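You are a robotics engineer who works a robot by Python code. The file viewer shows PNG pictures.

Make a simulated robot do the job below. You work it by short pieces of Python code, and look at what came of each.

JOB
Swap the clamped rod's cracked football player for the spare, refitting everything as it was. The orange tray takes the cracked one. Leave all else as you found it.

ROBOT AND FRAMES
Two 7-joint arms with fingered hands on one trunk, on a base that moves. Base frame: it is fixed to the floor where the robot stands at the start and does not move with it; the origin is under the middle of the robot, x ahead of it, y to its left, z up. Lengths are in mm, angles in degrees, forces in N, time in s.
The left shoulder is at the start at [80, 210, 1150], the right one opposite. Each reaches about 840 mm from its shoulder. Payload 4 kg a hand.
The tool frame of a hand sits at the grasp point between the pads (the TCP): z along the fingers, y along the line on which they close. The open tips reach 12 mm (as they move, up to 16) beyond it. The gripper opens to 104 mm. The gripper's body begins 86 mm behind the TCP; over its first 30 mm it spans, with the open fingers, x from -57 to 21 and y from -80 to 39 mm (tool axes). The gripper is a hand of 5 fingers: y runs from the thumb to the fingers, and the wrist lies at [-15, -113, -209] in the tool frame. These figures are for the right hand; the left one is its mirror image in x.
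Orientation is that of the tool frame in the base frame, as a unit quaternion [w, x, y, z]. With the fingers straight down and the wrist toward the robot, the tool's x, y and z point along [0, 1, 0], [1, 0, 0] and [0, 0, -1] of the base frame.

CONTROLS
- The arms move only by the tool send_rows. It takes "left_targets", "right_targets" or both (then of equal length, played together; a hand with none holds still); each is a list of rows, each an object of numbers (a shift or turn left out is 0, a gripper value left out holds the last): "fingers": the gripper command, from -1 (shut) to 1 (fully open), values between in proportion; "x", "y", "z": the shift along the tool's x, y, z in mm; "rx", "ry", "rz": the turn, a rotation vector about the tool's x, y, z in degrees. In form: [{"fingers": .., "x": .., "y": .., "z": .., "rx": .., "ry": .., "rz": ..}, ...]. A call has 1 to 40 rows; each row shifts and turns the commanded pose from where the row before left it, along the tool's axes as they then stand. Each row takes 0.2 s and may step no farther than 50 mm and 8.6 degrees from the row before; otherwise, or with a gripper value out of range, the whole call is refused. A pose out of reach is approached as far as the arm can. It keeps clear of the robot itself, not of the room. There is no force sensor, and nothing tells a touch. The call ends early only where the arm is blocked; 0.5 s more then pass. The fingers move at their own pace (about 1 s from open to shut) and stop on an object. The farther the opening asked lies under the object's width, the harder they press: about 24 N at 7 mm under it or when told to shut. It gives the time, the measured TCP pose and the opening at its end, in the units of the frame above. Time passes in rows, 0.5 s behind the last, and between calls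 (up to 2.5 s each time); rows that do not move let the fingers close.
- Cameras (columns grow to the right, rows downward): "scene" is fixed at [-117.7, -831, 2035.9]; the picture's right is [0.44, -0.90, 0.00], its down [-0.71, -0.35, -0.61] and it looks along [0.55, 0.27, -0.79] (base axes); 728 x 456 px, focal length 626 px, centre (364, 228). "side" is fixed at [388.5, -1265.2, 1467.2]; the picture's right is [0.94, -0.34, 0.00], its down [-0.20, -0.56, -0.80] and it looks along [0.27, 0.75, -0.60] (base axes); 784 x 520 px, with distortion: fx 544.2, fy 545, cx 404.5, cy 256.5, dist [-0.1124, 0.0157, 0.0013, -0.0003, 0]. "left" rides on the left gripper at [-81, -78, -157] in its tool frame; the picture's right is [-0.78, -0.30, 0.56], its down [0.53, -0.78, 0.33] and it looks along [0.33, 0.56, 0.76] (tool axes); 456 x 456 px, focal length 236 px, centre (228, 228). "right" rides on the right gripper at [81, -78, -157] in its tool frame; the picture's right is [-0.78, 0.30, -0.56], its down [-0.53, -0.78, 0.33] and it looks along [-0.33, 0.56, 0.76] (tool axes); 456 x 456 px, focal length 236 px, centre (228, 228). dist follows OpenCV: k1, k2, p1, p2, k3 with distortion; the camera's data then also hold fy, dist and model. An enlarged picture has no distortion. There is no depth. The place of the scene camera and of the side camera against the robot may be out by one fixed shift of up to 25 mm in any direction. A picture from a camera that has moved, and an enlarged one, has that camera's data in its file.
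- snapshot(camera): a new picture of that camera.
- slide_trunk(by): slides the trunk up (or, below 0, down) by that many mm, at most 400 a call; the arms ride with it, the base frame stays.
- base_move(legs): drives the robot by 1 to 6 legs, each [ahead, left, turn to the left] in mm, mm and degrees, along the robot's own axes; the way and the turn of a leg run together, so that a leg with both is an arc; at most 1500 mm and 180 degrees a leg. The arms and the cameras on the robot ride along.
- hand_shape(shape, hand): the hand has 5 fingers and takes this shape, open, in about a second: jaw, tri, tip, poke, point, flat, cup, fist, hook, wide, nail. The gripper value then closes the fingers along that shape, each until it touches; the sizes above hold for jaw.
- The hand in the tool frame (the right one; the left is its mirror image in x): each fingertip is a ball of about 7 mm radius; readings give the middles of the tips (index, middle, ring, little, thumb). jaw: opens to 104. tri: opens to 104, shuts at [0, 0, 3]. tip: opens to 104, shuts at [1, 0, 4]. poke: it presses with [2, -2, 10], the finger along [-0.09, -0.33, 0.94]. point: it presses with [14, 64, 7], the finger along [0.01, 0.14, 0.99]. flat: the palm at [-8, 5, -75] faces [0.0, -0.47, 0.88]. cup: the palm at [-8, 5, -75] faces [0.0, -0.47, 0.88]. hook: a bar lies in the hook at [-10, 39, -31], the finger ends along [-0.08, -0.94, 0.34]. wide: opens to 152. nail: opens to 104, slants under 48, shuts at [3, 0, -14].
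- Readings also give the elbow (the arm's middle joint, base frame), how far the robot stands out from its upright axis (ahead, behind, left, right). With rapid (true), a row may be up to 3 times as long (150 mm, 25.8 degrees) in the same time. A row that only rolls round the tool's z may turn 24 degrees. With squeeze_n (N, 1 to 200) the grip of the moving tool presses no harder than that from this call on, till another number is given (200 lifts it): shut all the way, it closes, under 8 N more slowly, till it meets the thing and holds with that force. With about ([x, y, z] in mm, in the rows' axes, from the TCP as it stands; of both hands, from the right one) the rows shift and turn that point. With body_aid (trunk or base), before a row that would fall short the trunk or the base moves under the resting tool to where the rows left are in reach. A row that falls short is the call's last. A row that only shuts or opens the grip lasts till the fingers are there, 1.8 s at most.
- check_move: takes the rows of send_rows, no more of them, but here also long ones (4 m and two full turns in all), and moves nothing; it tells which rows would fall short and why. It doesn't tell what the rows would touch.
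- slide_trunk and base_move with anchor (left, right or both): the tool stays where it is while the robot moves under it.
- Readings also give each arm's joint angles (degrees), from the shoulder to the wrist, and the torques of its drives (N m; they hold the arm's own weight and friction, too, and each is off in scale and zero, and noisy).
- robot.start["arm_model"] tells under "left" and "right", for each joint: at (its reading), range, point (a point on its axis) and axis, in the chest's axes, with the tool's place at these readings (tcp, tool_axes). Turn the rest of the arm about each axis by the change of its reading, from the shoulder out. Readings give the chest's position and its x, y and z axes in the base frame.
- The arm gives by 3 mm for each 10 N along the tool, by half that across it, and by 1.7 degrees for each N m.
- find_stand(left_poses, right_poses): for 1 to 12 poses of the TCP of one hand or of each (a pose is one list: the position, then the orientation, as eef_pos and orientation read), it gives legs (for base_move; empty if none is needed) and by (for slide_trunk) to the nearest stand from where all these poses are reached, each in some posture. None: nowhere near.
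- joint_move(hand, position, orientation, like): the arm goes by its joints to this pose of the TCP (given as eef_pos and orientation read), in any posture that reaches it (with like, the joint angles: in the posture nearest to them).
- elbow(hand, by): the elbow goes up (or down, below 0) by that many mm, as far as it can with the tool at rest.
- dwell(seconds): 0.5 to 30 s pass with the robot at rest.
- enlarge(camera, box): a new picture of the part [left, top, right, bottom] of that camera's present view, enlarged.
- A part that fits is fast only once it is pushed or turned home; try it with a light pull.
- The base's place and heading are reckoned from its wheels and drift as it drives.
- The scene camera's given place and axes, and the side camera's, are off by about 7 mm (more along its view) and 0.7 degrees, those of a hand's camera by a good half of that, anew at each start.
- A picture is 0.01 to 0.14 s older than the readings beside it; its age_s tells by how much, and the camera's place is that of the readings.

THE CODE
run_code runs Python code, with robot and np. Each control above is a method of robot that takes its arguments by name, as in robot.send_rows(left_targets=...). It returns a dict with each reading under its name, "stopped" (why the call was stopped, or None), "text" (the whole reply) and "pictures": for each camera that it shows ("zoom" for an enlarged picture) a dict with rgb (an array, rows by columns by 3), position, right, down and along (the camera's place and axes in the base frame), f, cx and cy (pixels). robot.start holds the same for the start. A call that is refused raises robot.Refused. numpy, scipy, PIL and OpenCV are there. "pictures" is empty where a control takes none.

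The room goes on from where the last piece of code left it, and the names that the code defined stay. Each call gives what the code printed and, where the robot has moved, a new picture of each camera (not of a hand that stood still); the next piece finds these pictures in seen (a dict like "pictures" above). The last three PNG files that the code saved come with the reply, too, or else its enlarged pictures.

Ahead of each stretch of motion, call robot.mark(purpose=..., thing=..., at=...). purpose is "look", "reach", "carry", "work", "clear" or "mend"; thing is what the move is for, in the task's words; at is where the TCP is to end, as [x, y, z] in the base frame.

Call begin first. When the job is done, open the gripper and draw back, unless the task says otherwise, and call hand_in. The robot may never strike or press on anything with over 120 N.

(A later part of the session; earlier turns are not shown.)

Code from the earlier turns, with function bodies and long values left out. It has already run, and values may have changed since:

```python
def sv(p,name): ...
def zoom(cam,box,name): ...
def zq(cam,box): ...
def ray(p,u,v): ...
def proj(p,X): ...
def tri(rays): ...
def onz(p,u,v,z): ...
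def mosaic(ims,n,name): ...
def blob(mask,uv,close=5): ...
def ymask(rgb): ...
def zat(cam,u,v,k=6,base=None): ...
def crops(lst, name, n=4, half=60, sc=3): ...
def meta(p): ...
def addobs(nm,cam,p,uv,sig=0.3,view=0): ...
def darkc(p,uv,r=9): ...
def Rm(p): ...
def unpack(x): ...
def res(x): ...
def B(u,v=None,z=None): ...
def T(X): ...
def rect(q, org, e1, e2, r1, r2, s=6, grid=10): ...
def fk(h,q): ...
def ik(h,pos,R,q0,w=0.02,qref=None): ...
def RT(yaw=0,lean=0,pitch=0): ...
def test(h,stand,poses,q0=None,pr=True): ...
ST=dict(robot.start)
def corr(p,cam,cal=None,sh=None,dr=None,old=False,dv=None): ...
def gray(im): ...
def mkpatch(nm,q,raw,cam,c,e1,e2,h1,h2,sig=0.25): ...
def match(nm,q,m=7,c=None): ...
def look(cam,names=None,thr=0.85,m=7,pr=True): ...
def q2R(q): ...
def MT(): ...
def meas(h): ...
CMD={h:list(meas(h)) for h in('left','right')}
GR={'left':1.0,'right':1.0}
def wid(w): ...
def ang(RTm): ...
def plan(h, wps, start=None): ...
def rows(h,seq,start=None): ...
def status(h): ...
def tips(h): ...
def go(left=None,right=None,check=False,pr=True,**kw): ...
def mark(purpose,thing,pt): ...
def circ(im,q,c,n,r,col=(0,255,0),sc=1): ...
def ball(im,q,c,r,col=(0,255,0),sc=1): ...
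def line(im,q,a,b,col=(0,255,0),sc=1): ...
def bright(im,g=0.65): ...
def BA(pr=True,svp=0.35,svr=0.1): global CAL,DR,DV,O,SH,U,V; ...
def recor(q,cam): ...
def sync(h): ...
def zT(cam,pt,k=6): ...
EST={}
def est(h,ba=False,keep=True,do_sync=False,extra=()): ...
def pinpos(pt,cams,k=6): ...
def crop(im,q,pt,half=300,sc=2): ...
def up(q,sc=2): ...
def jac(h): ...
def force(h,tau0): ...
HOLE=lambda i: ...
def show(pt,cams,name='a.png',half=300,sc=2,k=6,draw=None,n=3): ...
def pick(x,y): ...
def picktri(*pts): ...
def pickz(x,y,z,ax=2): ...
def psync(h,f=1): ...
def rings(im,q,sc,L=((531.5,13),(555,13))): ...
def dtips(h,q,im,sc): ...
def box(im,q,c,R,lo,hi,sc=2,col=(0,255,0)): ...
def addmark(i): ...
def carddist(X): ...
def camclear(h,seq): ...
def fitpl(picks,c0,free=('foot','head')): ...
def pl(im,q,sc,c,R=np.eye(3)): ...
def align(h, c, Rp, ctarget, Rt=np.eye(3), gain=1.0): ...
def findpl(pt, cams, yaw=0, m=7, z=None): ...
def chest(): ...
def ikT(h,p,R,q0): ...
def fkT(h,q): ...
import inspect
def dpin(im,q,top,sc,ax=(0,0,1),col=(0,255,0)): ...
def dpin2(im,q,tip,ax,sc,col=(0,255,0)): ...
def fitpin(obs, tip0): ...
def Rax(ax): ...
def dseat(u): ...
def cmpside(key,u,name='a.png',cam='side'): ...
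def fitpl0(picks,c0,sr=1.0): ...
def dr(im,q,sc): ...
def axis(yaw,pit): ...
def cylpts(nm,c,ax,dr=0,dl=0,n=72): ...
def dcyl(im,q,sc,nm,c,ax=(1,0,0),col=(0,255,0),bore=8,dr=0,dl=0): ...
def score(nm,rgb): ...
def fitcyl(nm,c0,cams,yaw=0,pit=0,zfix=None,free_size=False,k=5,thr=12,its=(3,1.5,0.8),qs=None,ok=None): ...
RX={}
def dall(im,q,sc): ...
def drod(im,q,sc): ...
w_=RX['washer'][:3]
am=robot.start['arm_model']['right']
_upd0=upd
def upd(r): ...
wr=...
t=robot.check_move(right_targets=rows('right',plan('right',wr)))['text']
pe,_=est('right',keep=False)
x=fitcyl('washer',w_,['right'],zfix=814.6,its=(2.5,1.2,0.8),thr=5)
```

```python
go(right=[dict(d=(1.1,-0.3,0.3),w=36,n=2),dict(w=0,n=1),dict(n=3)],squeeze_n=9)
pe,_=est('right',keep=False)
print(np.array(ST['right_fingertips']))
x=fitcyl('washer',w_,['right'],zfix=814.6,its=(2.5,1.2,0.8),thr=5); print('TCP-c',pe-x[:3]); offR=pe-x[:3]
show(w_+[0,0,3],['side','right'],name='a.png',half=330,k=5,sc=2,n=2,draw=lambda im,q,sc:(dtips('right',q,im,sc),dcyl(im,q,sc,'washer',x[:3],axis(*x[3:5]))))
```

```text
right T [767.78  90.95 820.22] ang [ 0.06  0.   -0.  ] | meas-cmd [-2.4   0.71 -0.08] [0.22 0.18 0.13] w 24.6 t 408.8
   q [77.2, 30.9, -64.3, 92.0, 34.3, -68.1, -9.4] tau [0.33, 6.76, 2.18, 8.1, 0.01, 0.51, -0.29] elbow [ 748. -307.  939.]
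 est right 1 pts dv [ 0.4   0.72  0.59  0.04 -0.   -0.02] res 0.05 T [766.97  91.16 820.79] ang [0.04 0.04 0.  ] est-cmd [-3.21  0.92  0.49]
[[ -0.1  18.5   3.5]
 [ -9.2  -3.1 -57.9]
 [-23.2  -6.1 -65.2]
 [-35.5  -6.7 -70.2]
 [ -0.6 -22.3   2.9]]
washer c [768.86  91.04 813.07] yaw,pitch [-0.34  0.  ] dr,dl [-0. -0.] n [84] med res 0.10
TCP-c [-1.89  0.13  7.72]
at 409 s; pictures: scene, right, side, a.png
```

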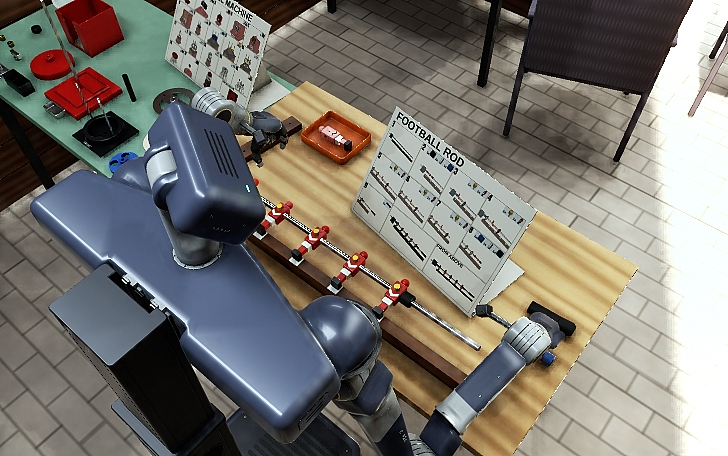

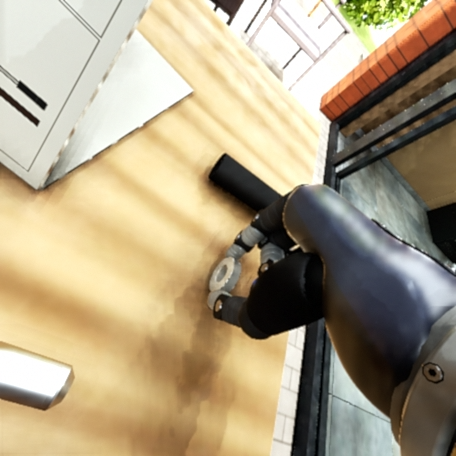

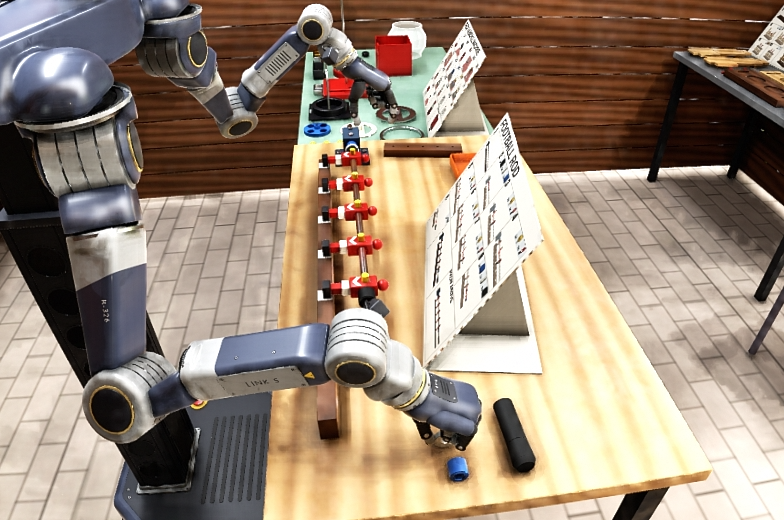

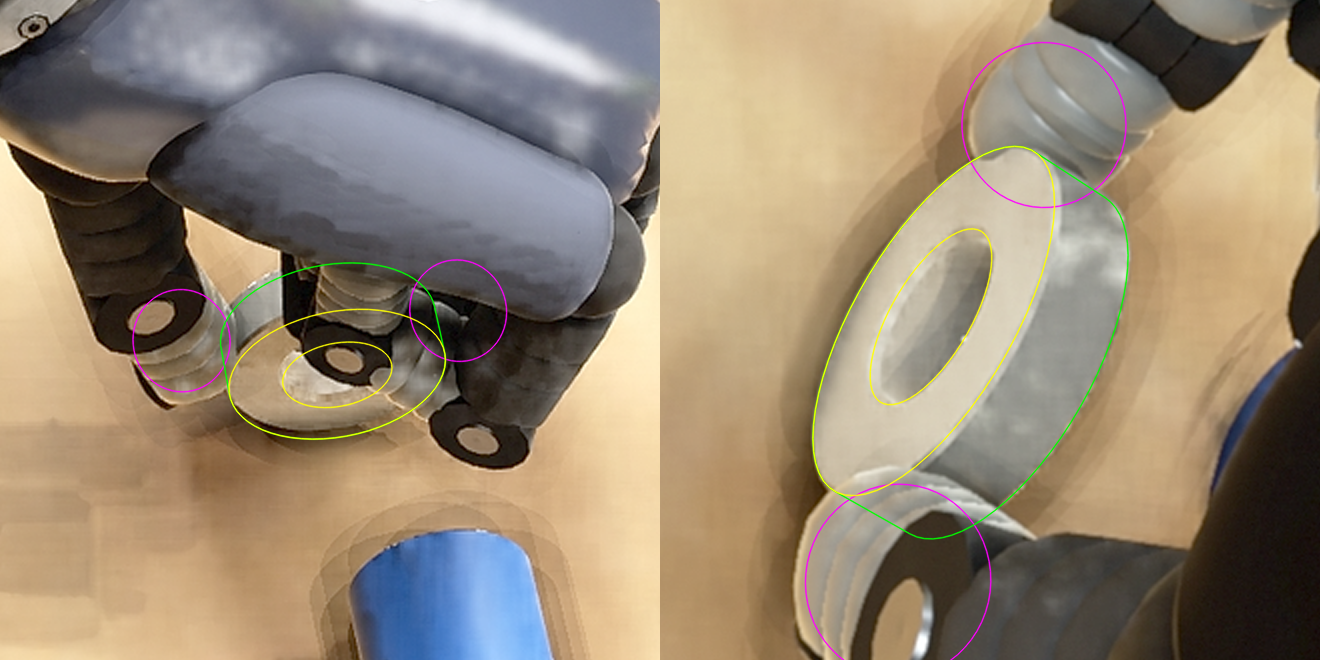

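```python
offR=np.array([-1.0,0.7,6.0])
mark('carry','white washer',np.array([527.2,0.1,859.2])+offR)
wr=[dict(d=(0,0,12),n=2),dict(p=(762,76,853),n=1),dict(p=(724,22,868),n=3),dict(p=(712.5,-0.5,866.4),n=2,e='o')]
t=robot.check_move(right_targets=rows('right',plan('right',wr)))['text']; print(t)
if 'every row is in reach' in t:
    go(right=wr)
    pe,_=est('right',keep=False); cg=pe-offR
    x=fitcyl('washer',cg,['side','right'],its=(2.5,1.2,0.8),thr=5); print('TCP-c',pe-x[:3])
    show((708,0,862),['side','right'],name='a.png',half=400,k=4,sc=2.4,n=2,draw=lambda im,q,sc:(drod(im,q,sc),dcyl(im,q,sc,'washer',x[:3],axis(*x[3:5]))))
```

```text
every row is in reach
right fingertips at the last pose, as now bent (base frame): [[546.0, -800.0, 862.0], [523.0, -803.0, 924.0], [517.0, -818.0, 931.0], [514.0, -830.0, 936.0], [507.0, -790.0, 863.0]]
right T [710.61   0.1  864.82] ang [ 0.06 -0.02  0.16] | meas-cmd [-1.89  0.6  -1.58] [0.06 0.16 0.13] w 24.4 t 411.7
   q [95.6, 9.3, -69.6, 118.5, 22.8, -86.5, -18.0] tau [0.67, 1.02, 0.67, 9.05, 0.18, 0.54, -0.26] elbow [ 641. -345.  902.]
 est right 4 pts dv [ 0.15  0.16 -0.2  -0.03  0.02  0.01] res 0.04 T [710.43   0.2  864.63] ang [ 0.06 -0.05  0.17] est-cmd [-2.07  0.7  -1.77]
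washer c [710.98   0.56 858.81] yaw,pitch [ 2.36 -2.68] dr,dl [-0. -0.] n [32, 43] med res 0.13
TCP-c [-0.55 -0.36  5.81]
at 412 s; pictures: scene, right, side, a.png
```

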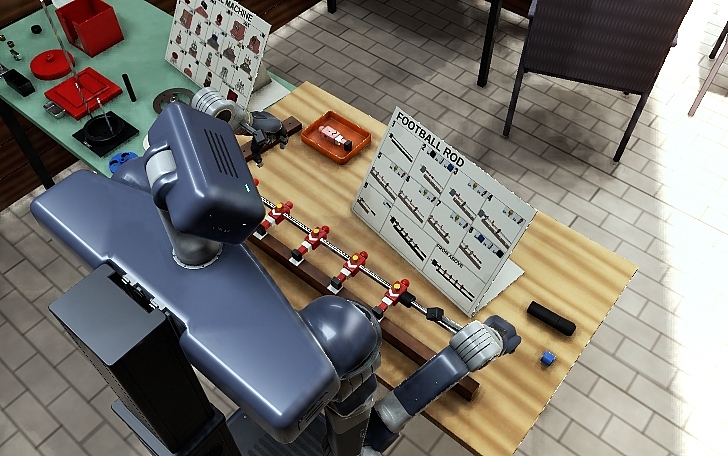

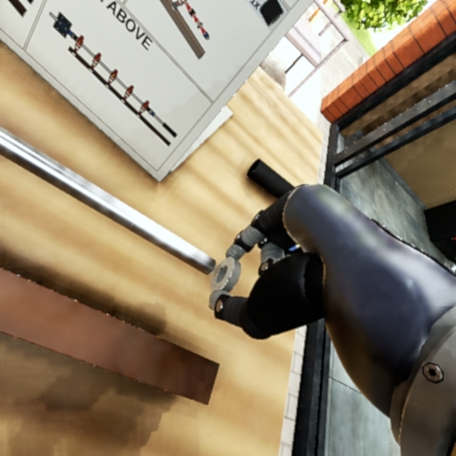

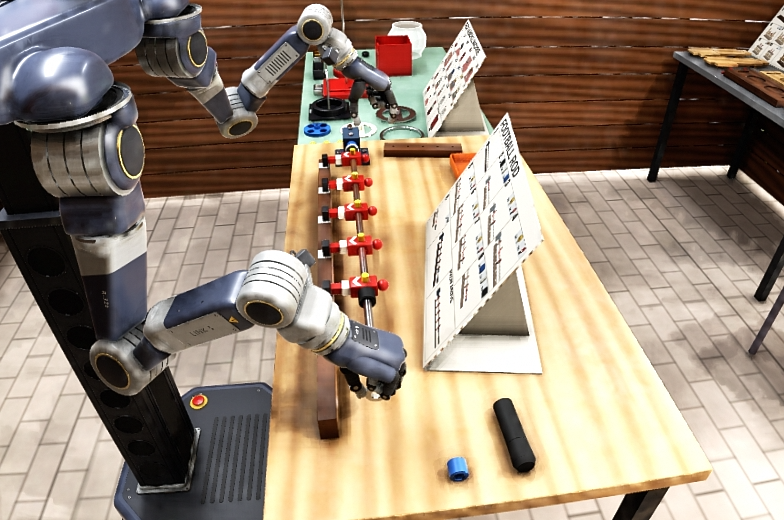

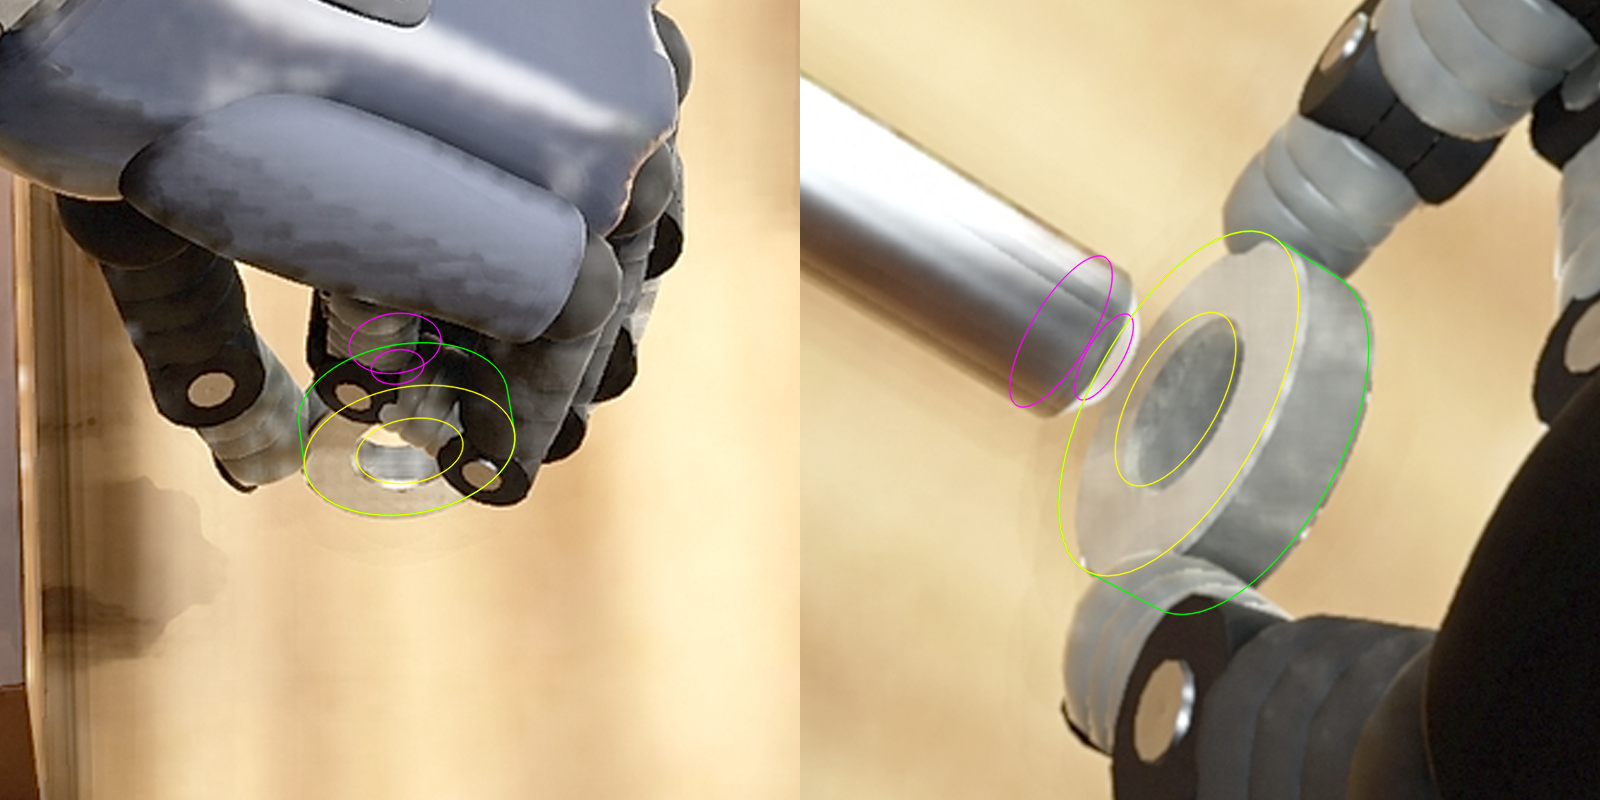

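```python
cw,_=fitpl0([((-3.85,0,0),1186,408),((3.85,0,0),404,458)],cg,0.01)
show((708,0,862),['side','right'],name='a.png',half=400,k=4,sc=2.4,n=2,draw=lambda im,q,sc:(drod(im,q,sc),dcyl(im,q,sc,'washer',cw)))
```

```text
centre [712.34  -0.09 859.03] rot [ 0.  0. -0.] res [0.2 0.2]
at 412 s; pictures: a.png
```

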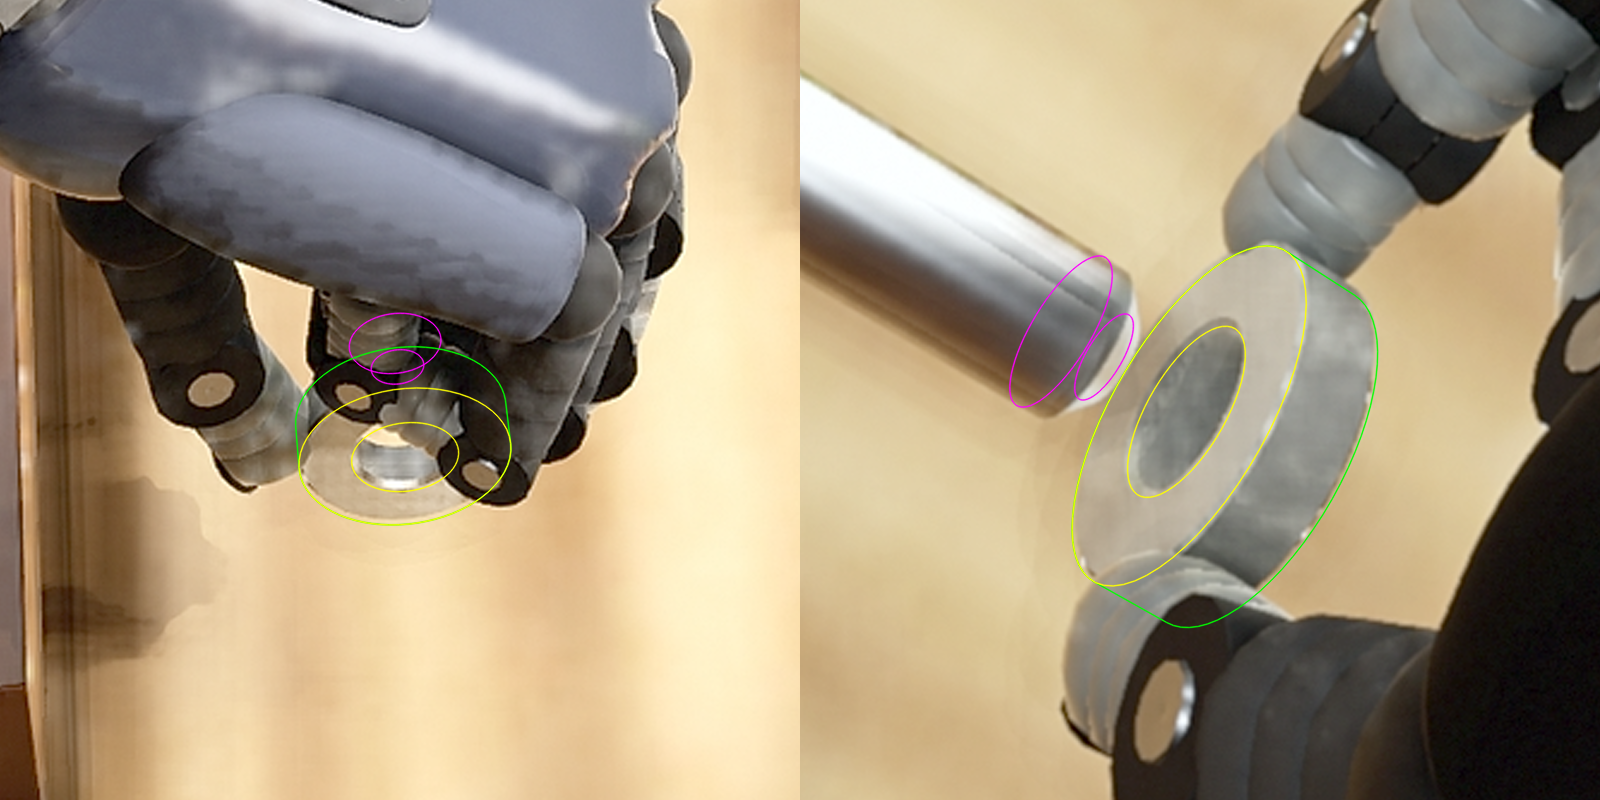

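```python
tau0=list(ST['right_joint torques'])
go(right=[dict(d=(-6,0.3,0.3),n=2),dict(d=(-12,0.2,0),n=4),dict(d=(-10,0,0),n=2)])
F=MT().T@force('right',tau0); print('F',F,T(CMD['right'][0]))
pe,_=est('right',keep=False); cg=pe-[-1.9,0.3,5.6]
show(cg,['side','right'],name='a.png',half=400,k=4,sc=2.4,n=2,draw=lambda im,q,sc:(drod(im,q,sc),dcyl(im,q,sc,'washer',cg)))
wr=[dict(p=(544,0.5,866.6),v=24,e='i'),dict(p=(529.5,0.5,866.6),n=3,e='o')]
go(right=wr,check=True)
```

```text
right T [681.8    0.44 864.72] ang [ 0.06  0.   -0.  ] | meas-cmd [-2.7   0.44 -1.98] [0.22 0.18 0.13] w 23.9 t 413.5
   q [89.9, 1.9, -66.0, 121.2, 15.7, -87.3, -19.4] tau [0.08, 0.77, 0.46, 8.96, 0.28, 0.48, -0.25] elbow [ 602. -341.  899.]
F [-0.04 -0.7  -0.46] [684.5   0.  866.7]
 est right 5 pts dv [-1.04 -1.1   0.13 -0.1   0.02  0.04] res 0.08 T [683.16  -0.31 864.88] ang [ 0.1 -0.1 -0. ] est-cmd [-1.34 -0.31 -1.82]
10 rows every row is in reach
right fingertips at the last pose, as now bent (base frame): [[589.0, -622.0, 863.0], [565.0, -625.0, 926.0], [560.0, -641.0, 933.0], [556.0, -652.0, 937.0], [548.0, -613.0, 864.0]]
at 415 s; pictures: scene, right, side, a.png
```

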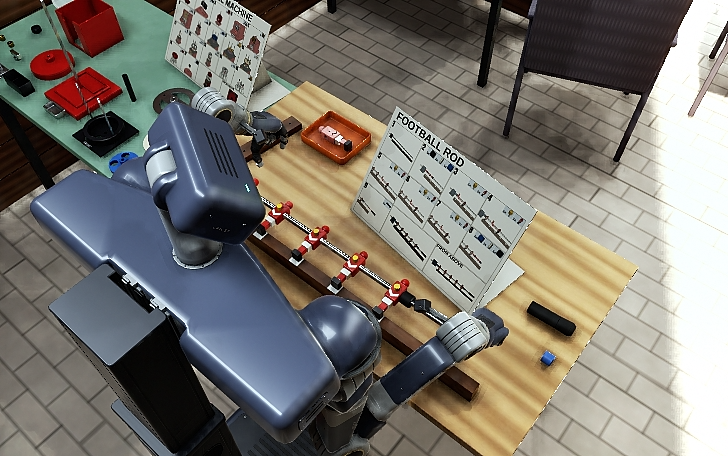

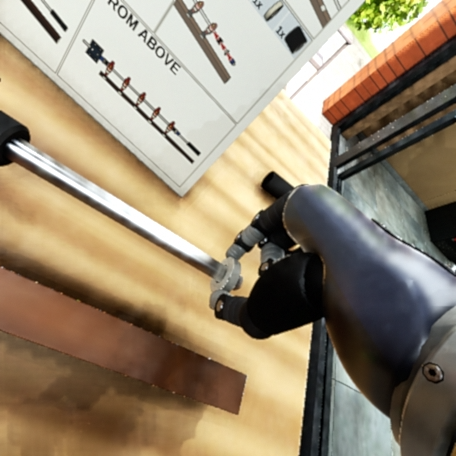

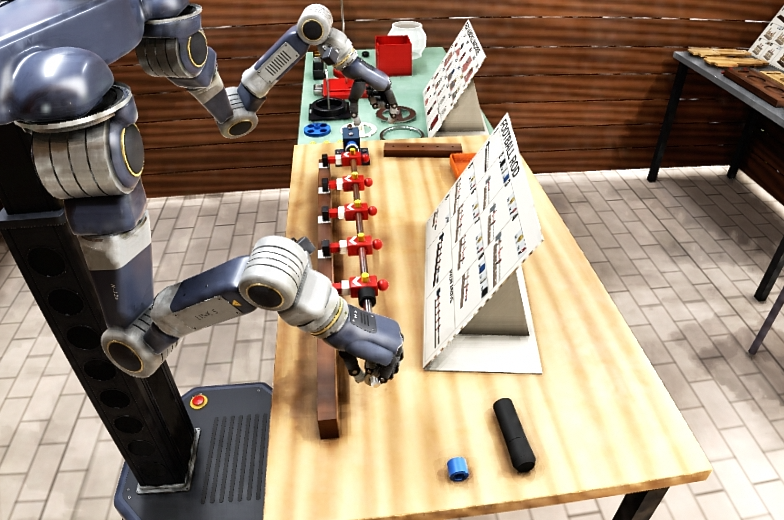

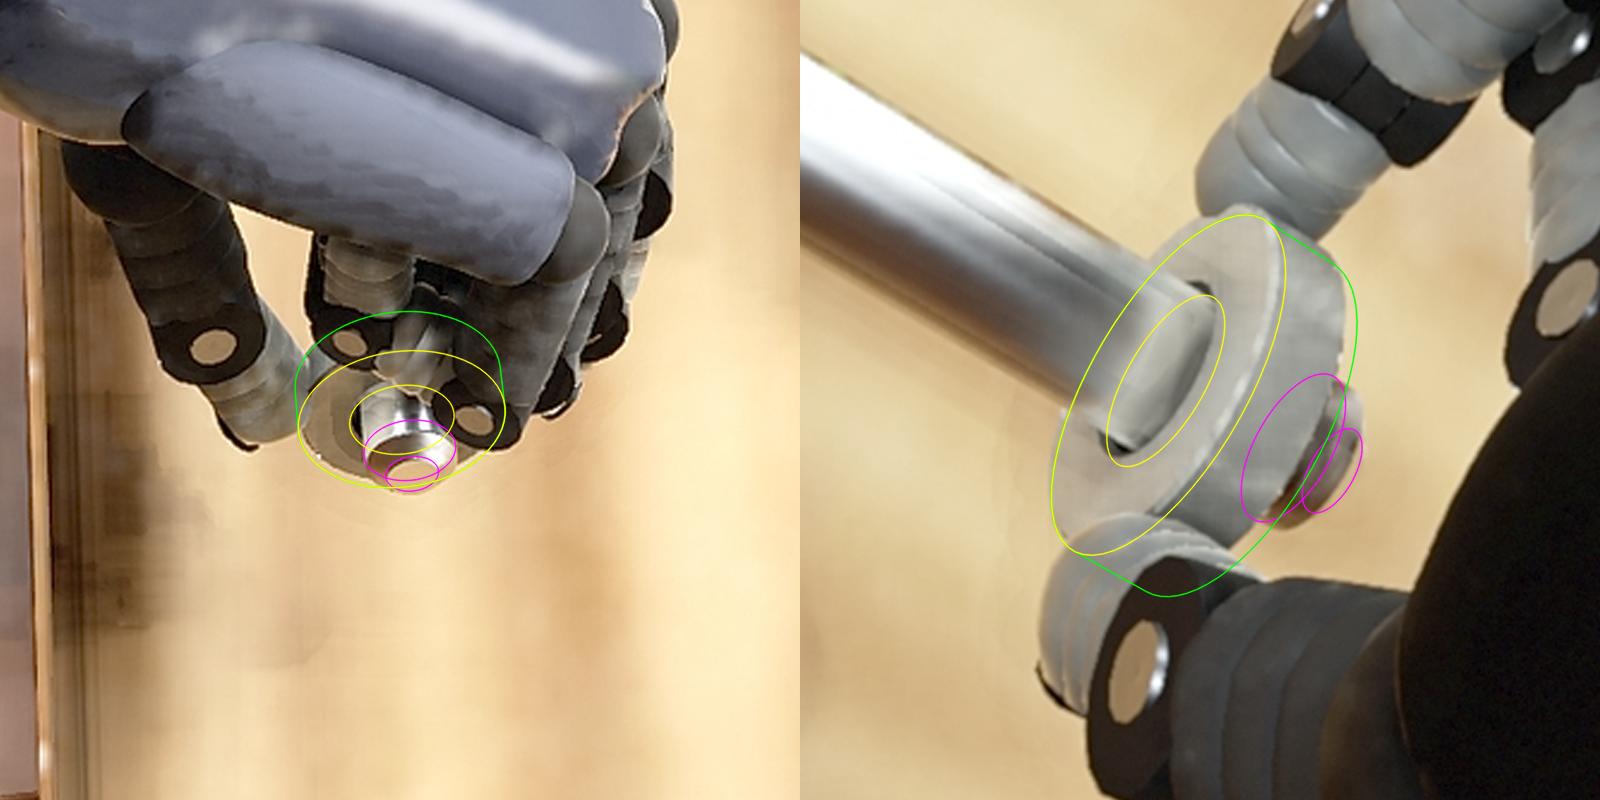

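```python
go(right=wr); tau0=list(ST['right_joint torques'])
pe,_=est('right',keep=False); cg=np.array([527.2,0.1,859])
show((525,0,862),['scene','side','right'],name='a.png',half=330,k=5,sc=2,draw=lambda im,q,sc:dcyl(im,q,sc,'washer',cg))
```

```text
right T [526.61   0.1  865.52] ang [ 0.06 -0.09  0.07] | meas-cmd [-2.89 -0.4  -1.08] [0.15 0.09 0.13] w 22.8 t 416.8
   q [72.9, -16.0, -79.9, 123.6, -16.5, -82.5, -2.5] tau [-0.03, -3.53, -0.69, 8.22, 0.16, 0.54, -0.24] elbow [ 522. -366.  909.]
 est right 9 pts dv [-0.71 -0.4   0.47 -0.03 -0.03 -0.04] res 0.06 T [527.15  -0.51 865.98] ang [ 0.01 -0.11  0.04] est-cmd [-2.35 -1.01 -0.62]
at 417 s; pictures: scene, right, side, a.png
```

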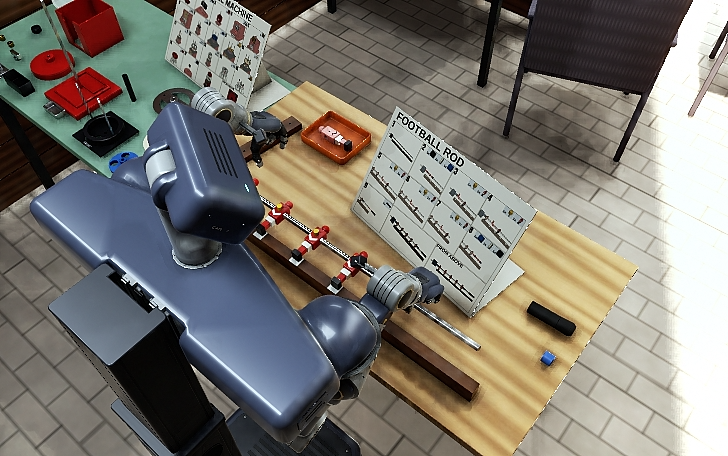

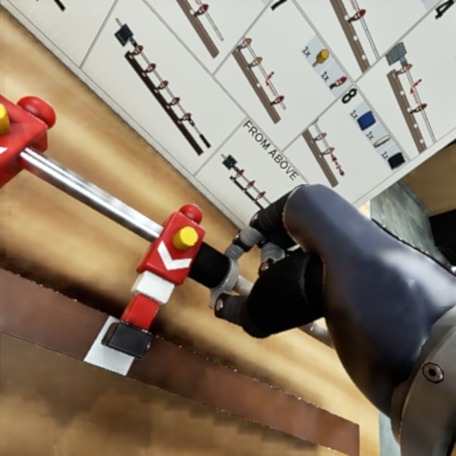

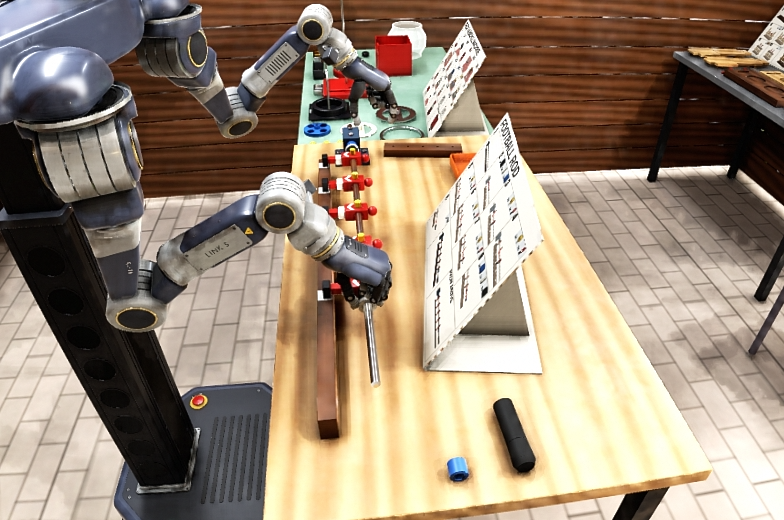

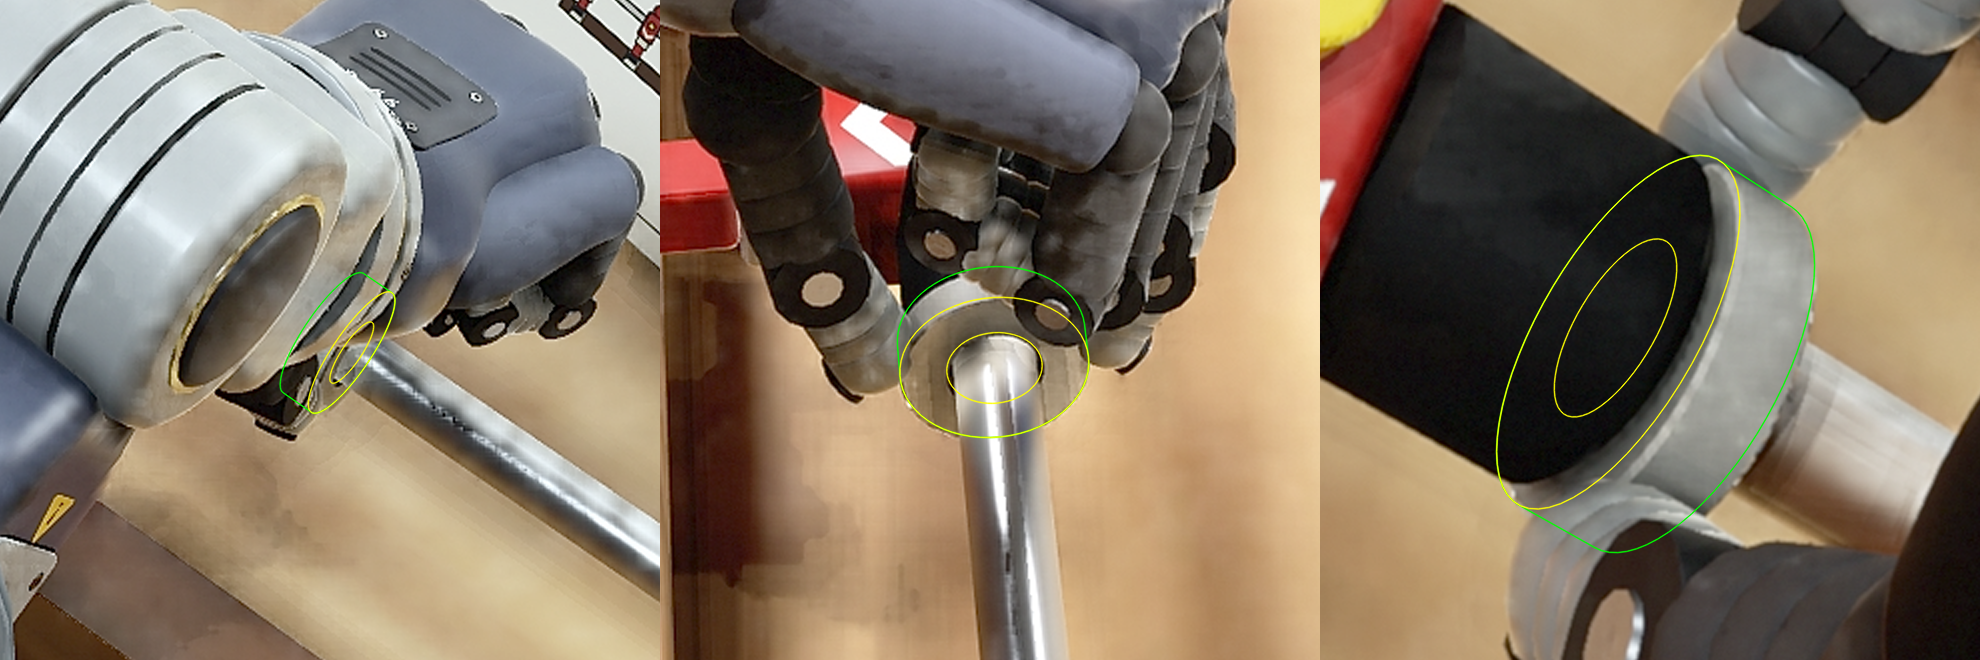

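```python
s_=RX['sleeve'][:3]
w1=[dict(d=(-0.8,0.3,-0.5),n=2)]
w2=[dict(w=24,n=1),dict(w=44,n=3),dict(p=(540,1,877),n=1)]
w3=[dict(p=(700,6,879)),dict(p=(798,82,878),w=42,n=4),dict(p=(s_[0]+2.3,s_[1]-0.5,864),n=2),dict(p=(s_[0]+2.3,s_[1]-0.5,843),n=2)]
t=robot.check_move(right_targets=rows('right',plan('right',w1+w2+w3)))['text']; print(t)
if 'every row is in reach' in t:
    go(right=w1,pr=False)
    mark('clear','white washer',(540,1,877)); go(right=w2,pr=False)
    mark('reach','blue sleeve',s_+[0,0,4]); go(right=w3,squeeze_n=12)
    pe,_=est('right',keep=False)
    x=fitcyl('sleeve',s_,['side','right'],zfix=811.8,its=(2.5,1.2,0.8),thr=8); print('TCP-c',pe-x[:3])
    show((520,0,862),['scene','side'],name='b.png',half=330,k=6,sc=2,n=2,draw=lambda im,q,sc:dcyl(im,q,sc,'washer',(527.2,0.1,858.6)))
    show(s_+[0,0,12],['side','right'],name='a.png',half=330,k=5,sc=2,n=2,draw=lambda im,q,sc:(dtips('right',q,im,sc),dcyl(im,q,sc,'sleeve',s_)))
```

```text
every row is in reach
right fingertips at the last pose, as now bent (base frame): [[619.0, -924.0, 839.0], [597.0, -930.0, 901.0], [591.0, -945.0, 909.0], [588.0, -956.0, 913.0], [580.0, -917.0, 840.0]]
right T [817.08 100.56 841.72] ang [ 0.06 -0.02  0.16] | meas-cmd [-1.84  1.49 -1.28] [0.06 0.16 0.13] w 39.9 t 428.4
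   q [73.8, 36.4, -55.3, 86.3, 40.2, -70.8, -15.4] tau [-0.07, 9.13, 2.63, 8.88, 0.28, 0.54, -0.25] elbow [ 769. -290.  952.]
 est right no points T [817.08 100.56 841.72] ang [ 0.06 -0.02  0.16] est-cmd [-1.84  1.49 -1.28]
sleeve c [816.39  99.96 811.55] yaw,pitch [0.1  0.04] dr,dl [ 0. -0.] n [69, 98] med res 0.15
TCP-c [ 0.68  0.6  30.17]
at 429 s; pictures: scene, right, side, b.png, a.png
```

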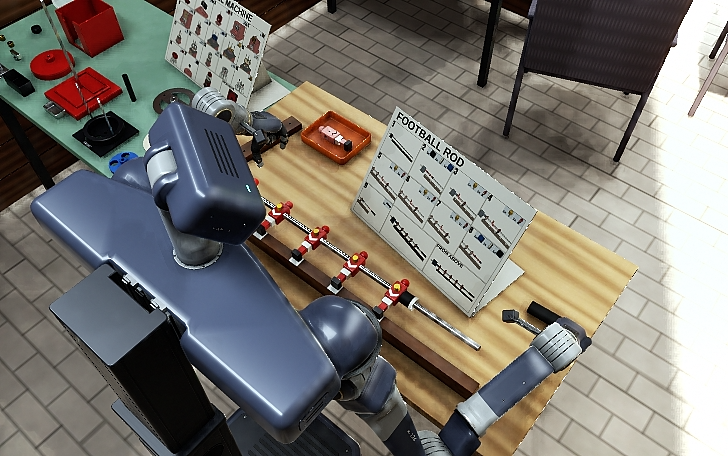

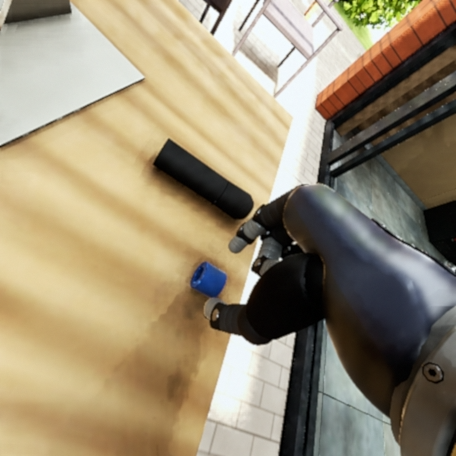

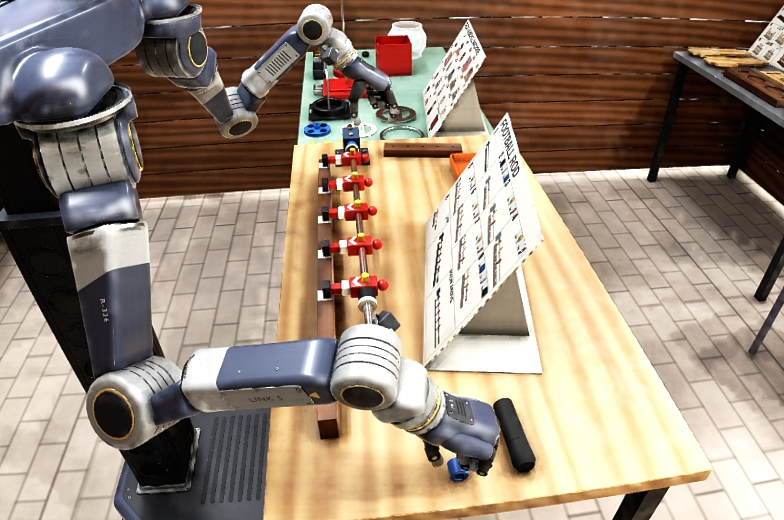

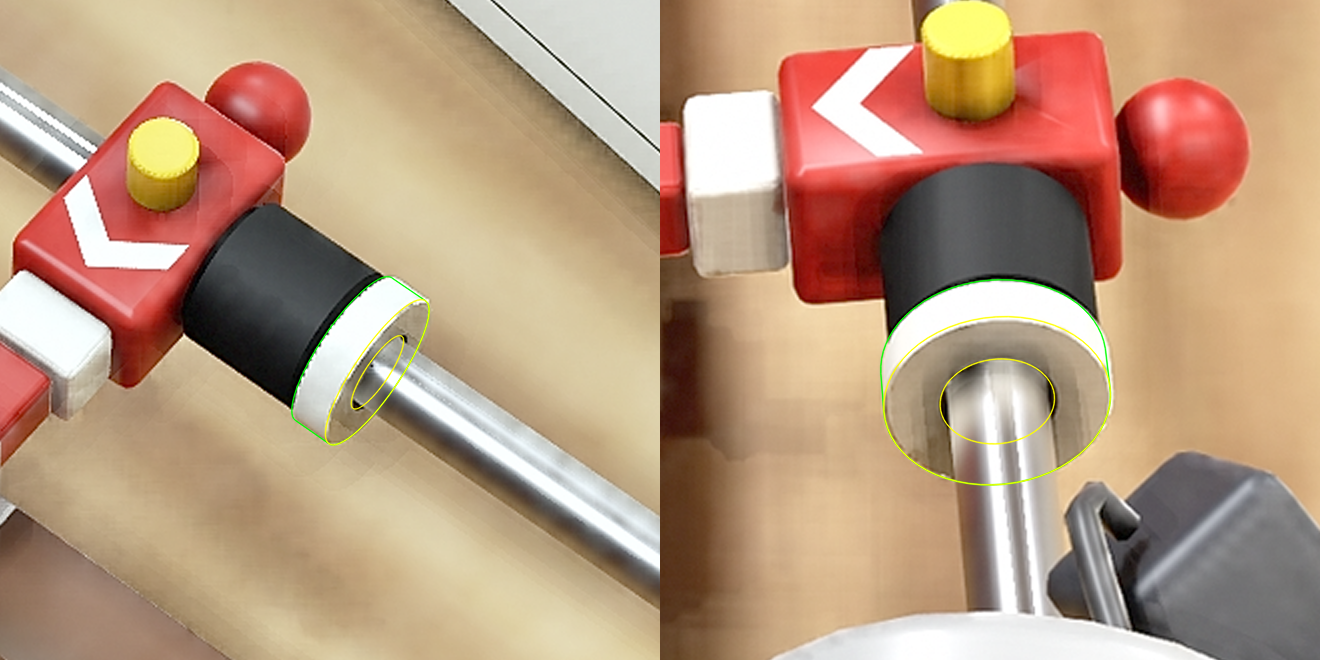

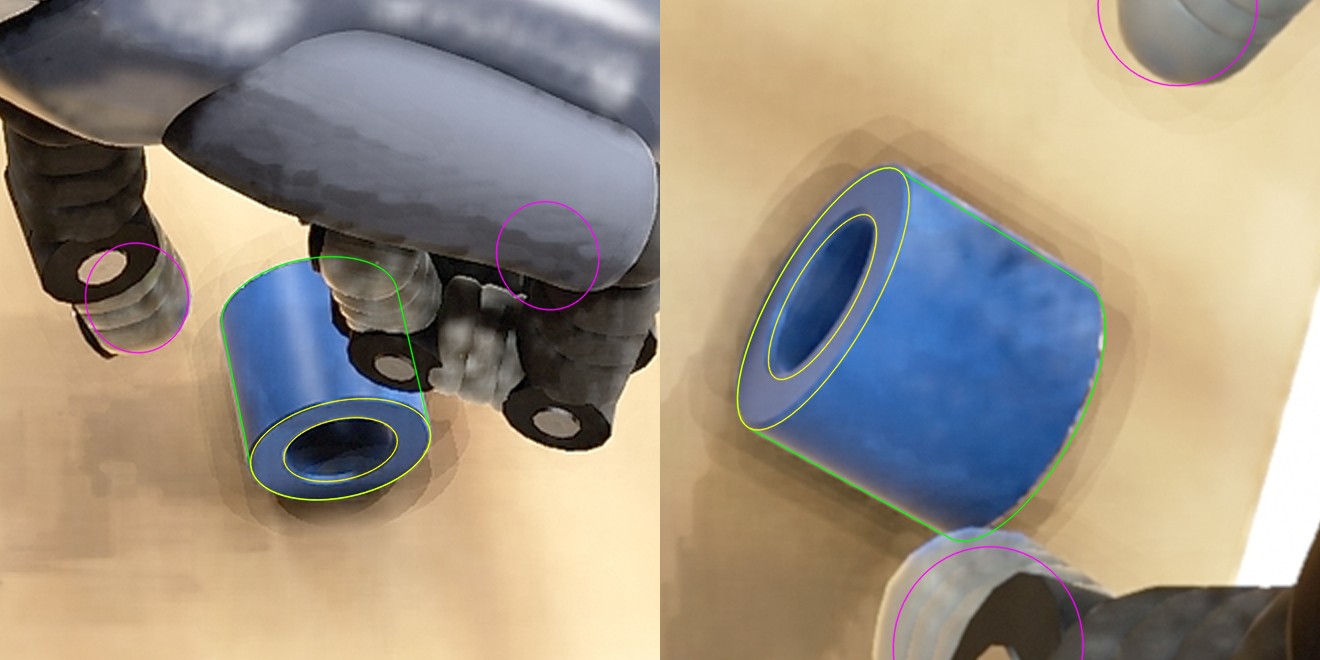

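```python
go(right=[dict(d=(0.4,-0.4,-27),w=35,n=4,e='o'),dict(w=0,n=1),dict(n=3)],squeeze_n=12)
pe,_=est('right',keep=False)
print(np.array(ST['right_fingertips']))
x=fitcyl('sleeve',s_,['side','right'],its=(2.5,1.2,0.8),thr=8); print('TCP-c',pe-x[:3]); offR=pe-x[:3]
show(s_+[0,0,3],['side','right'],name='a.png',half=330,k=5,sc=2,n=2,draw=lambda im,q,sc:(dtips('right',q,im,sc),dcyl(im,q,sc,'sleeve',x[:3],axis(*x[3:5]))))
```

```text
right T [817.47  98.39 816.52] ang [ 0.06  0.   -0.  ] | meas-cmd [-1.84 -0.28  0.52] [0.22 0.18 0.13] w 23.7 t 432.0
   q [74.1, 33.7, -55.9, 83.6, 39.1, -67.1, -18.0] tau [0.36, 8.24, 2.3, 8.99, 0.22, 0.59, -0.29] elbow [ 757. -294.  945.]
 est right no points T [817.47  98.39 816.52] ang [ 0.06  0.   -0.  ] est-cmd [-1.84 -0.28  0.52]
[[  0.1  17.6   3.6]
 [ -7.6  -3.8 -55.3]
 [-23.4  -6.8 -63.7]
 [-36.3  -6.9 -68.9]
 [  0.6 -17.5   2.5]]
sleeve c [816.23  99.83 811.65] yaw,pitch [0.09 0.07] dr,dl [-0. -0.] n [26, 80] med res 0.06
TCP-c [ 1.25 -1.44  4.87]
at 433 s; pictures: scene, right, side, a.png
```

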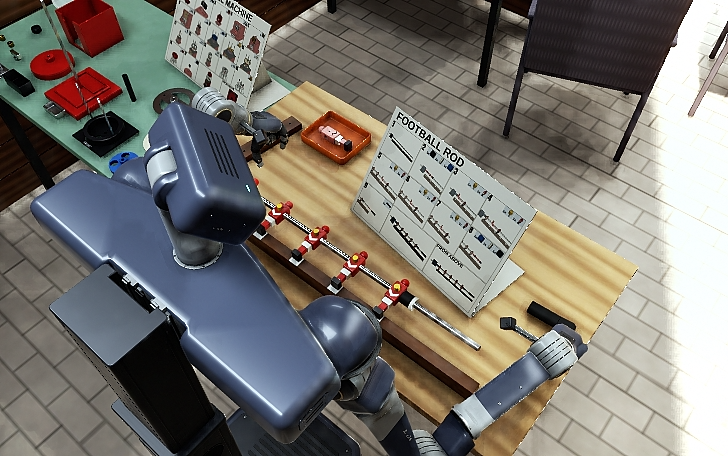

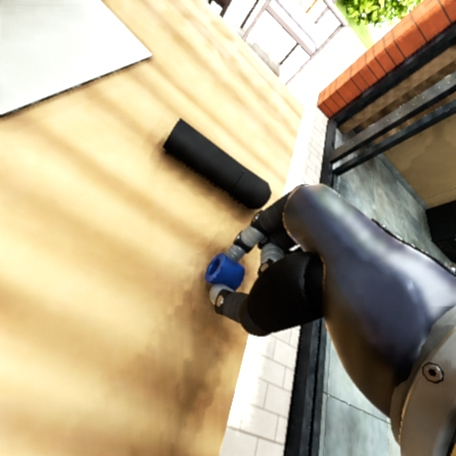

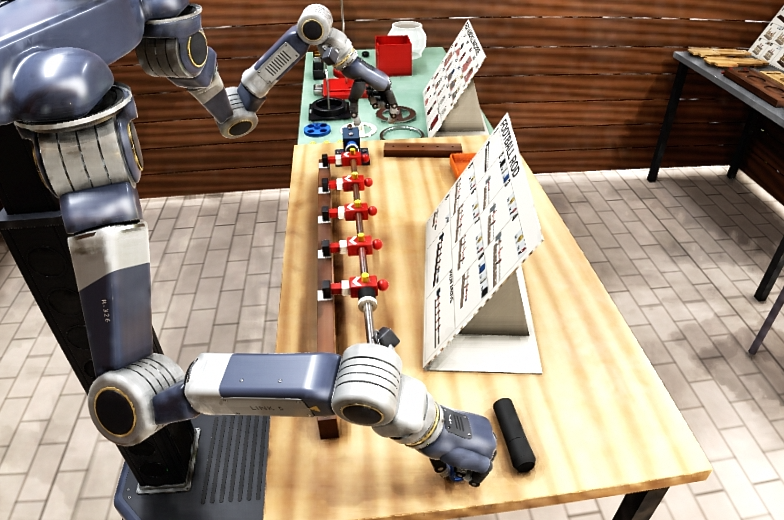

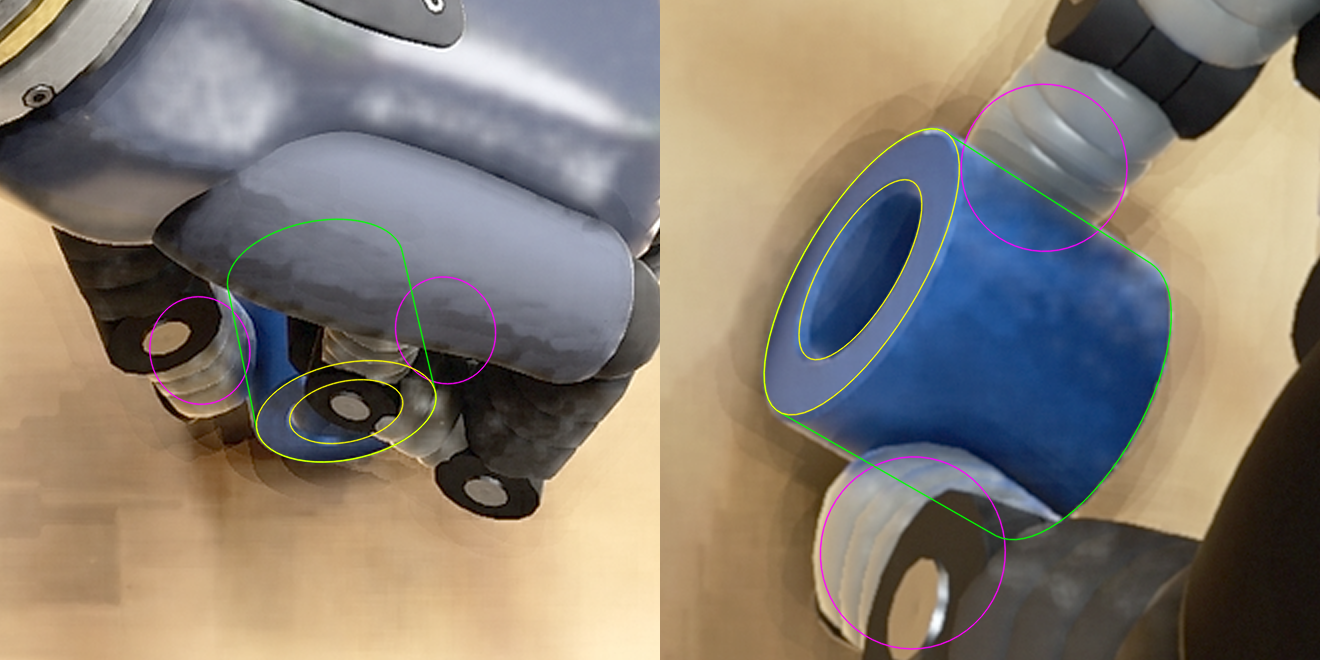

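```python
offR=np.array([1.2,-0.9,4.8])
mark('carry','blue sleeve',np.array([542.2,0.1,859.2])+offR)
wr=[dict(d=(0,0,12),n=2),dict(p=(808,84,850),n=1),dict(p=(738,18,867),n=3),dict(p=(722.7,-1.4,866),n=2,e='o')]
t=robot.check_move(right_targets=rows('right',plan('right',wr)))['text']; print(t)
if 'every row is in reach' in t:
    go(right=wr)
    pe,_=est('right',keep=False); cg=pe-offR
    x=fitcyl('sleeve',cg,['side','right'],its=(2.5,1.2,0.8),thr=8); print('TCP-c',pe-x[:3])
    show((712,0,862),['side','right'],name='a.png',half=400,k=4,sc=2.4,n=2,draw=lambda im,q,sc:(drod(im,q,sc),dcyl(im,q,sc,'sleeve',x[:3],axis(*x[3:5]))))
```

```text
every row is in reach
right fingertips at the last pose, as now bent (base frame): [[541.0, -809.0, 863.0], [519.0, -812.0, 925.0], [515.0, -829.0, 932.0], [511.0, -840.0, 937.0], [507.0, -801.0, 864.0]]
right T [721.57  -1.17 866.82] ang [ 0.06 -0.09  0.07] | meas-cmd [-1.13  0.23  0.82] [0.15 0.09 0.13] w 23.6 t 435.2
   q [91.0, 9.1, -62.3, 117.8, 23.8, -87.3, -20.5] tau [-0.43, 2.17, 0.85, 8.47, 0.39, 0.51, -0.19] elbow [ 638. -341.  901.]
 est right 2 pts dv [-0.69  0.08 -0.3  -0.03  0.03  0.04] res 0.09 T [721.68  -1.85 866.54] ang [ 0.1  -0.12  0.09] est-cmd [-1.02 -0.45  0.54]
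sleeve c [720.17  -0.21 861.62] yaw,pitch [-1.08  1.29] dr,dl [-0. -0.] n [29, 79] med res 0.05
TCP-c [ 1.52 -1.64  4.92]
at 435 s; pictures: scene, right, side, a.png
```

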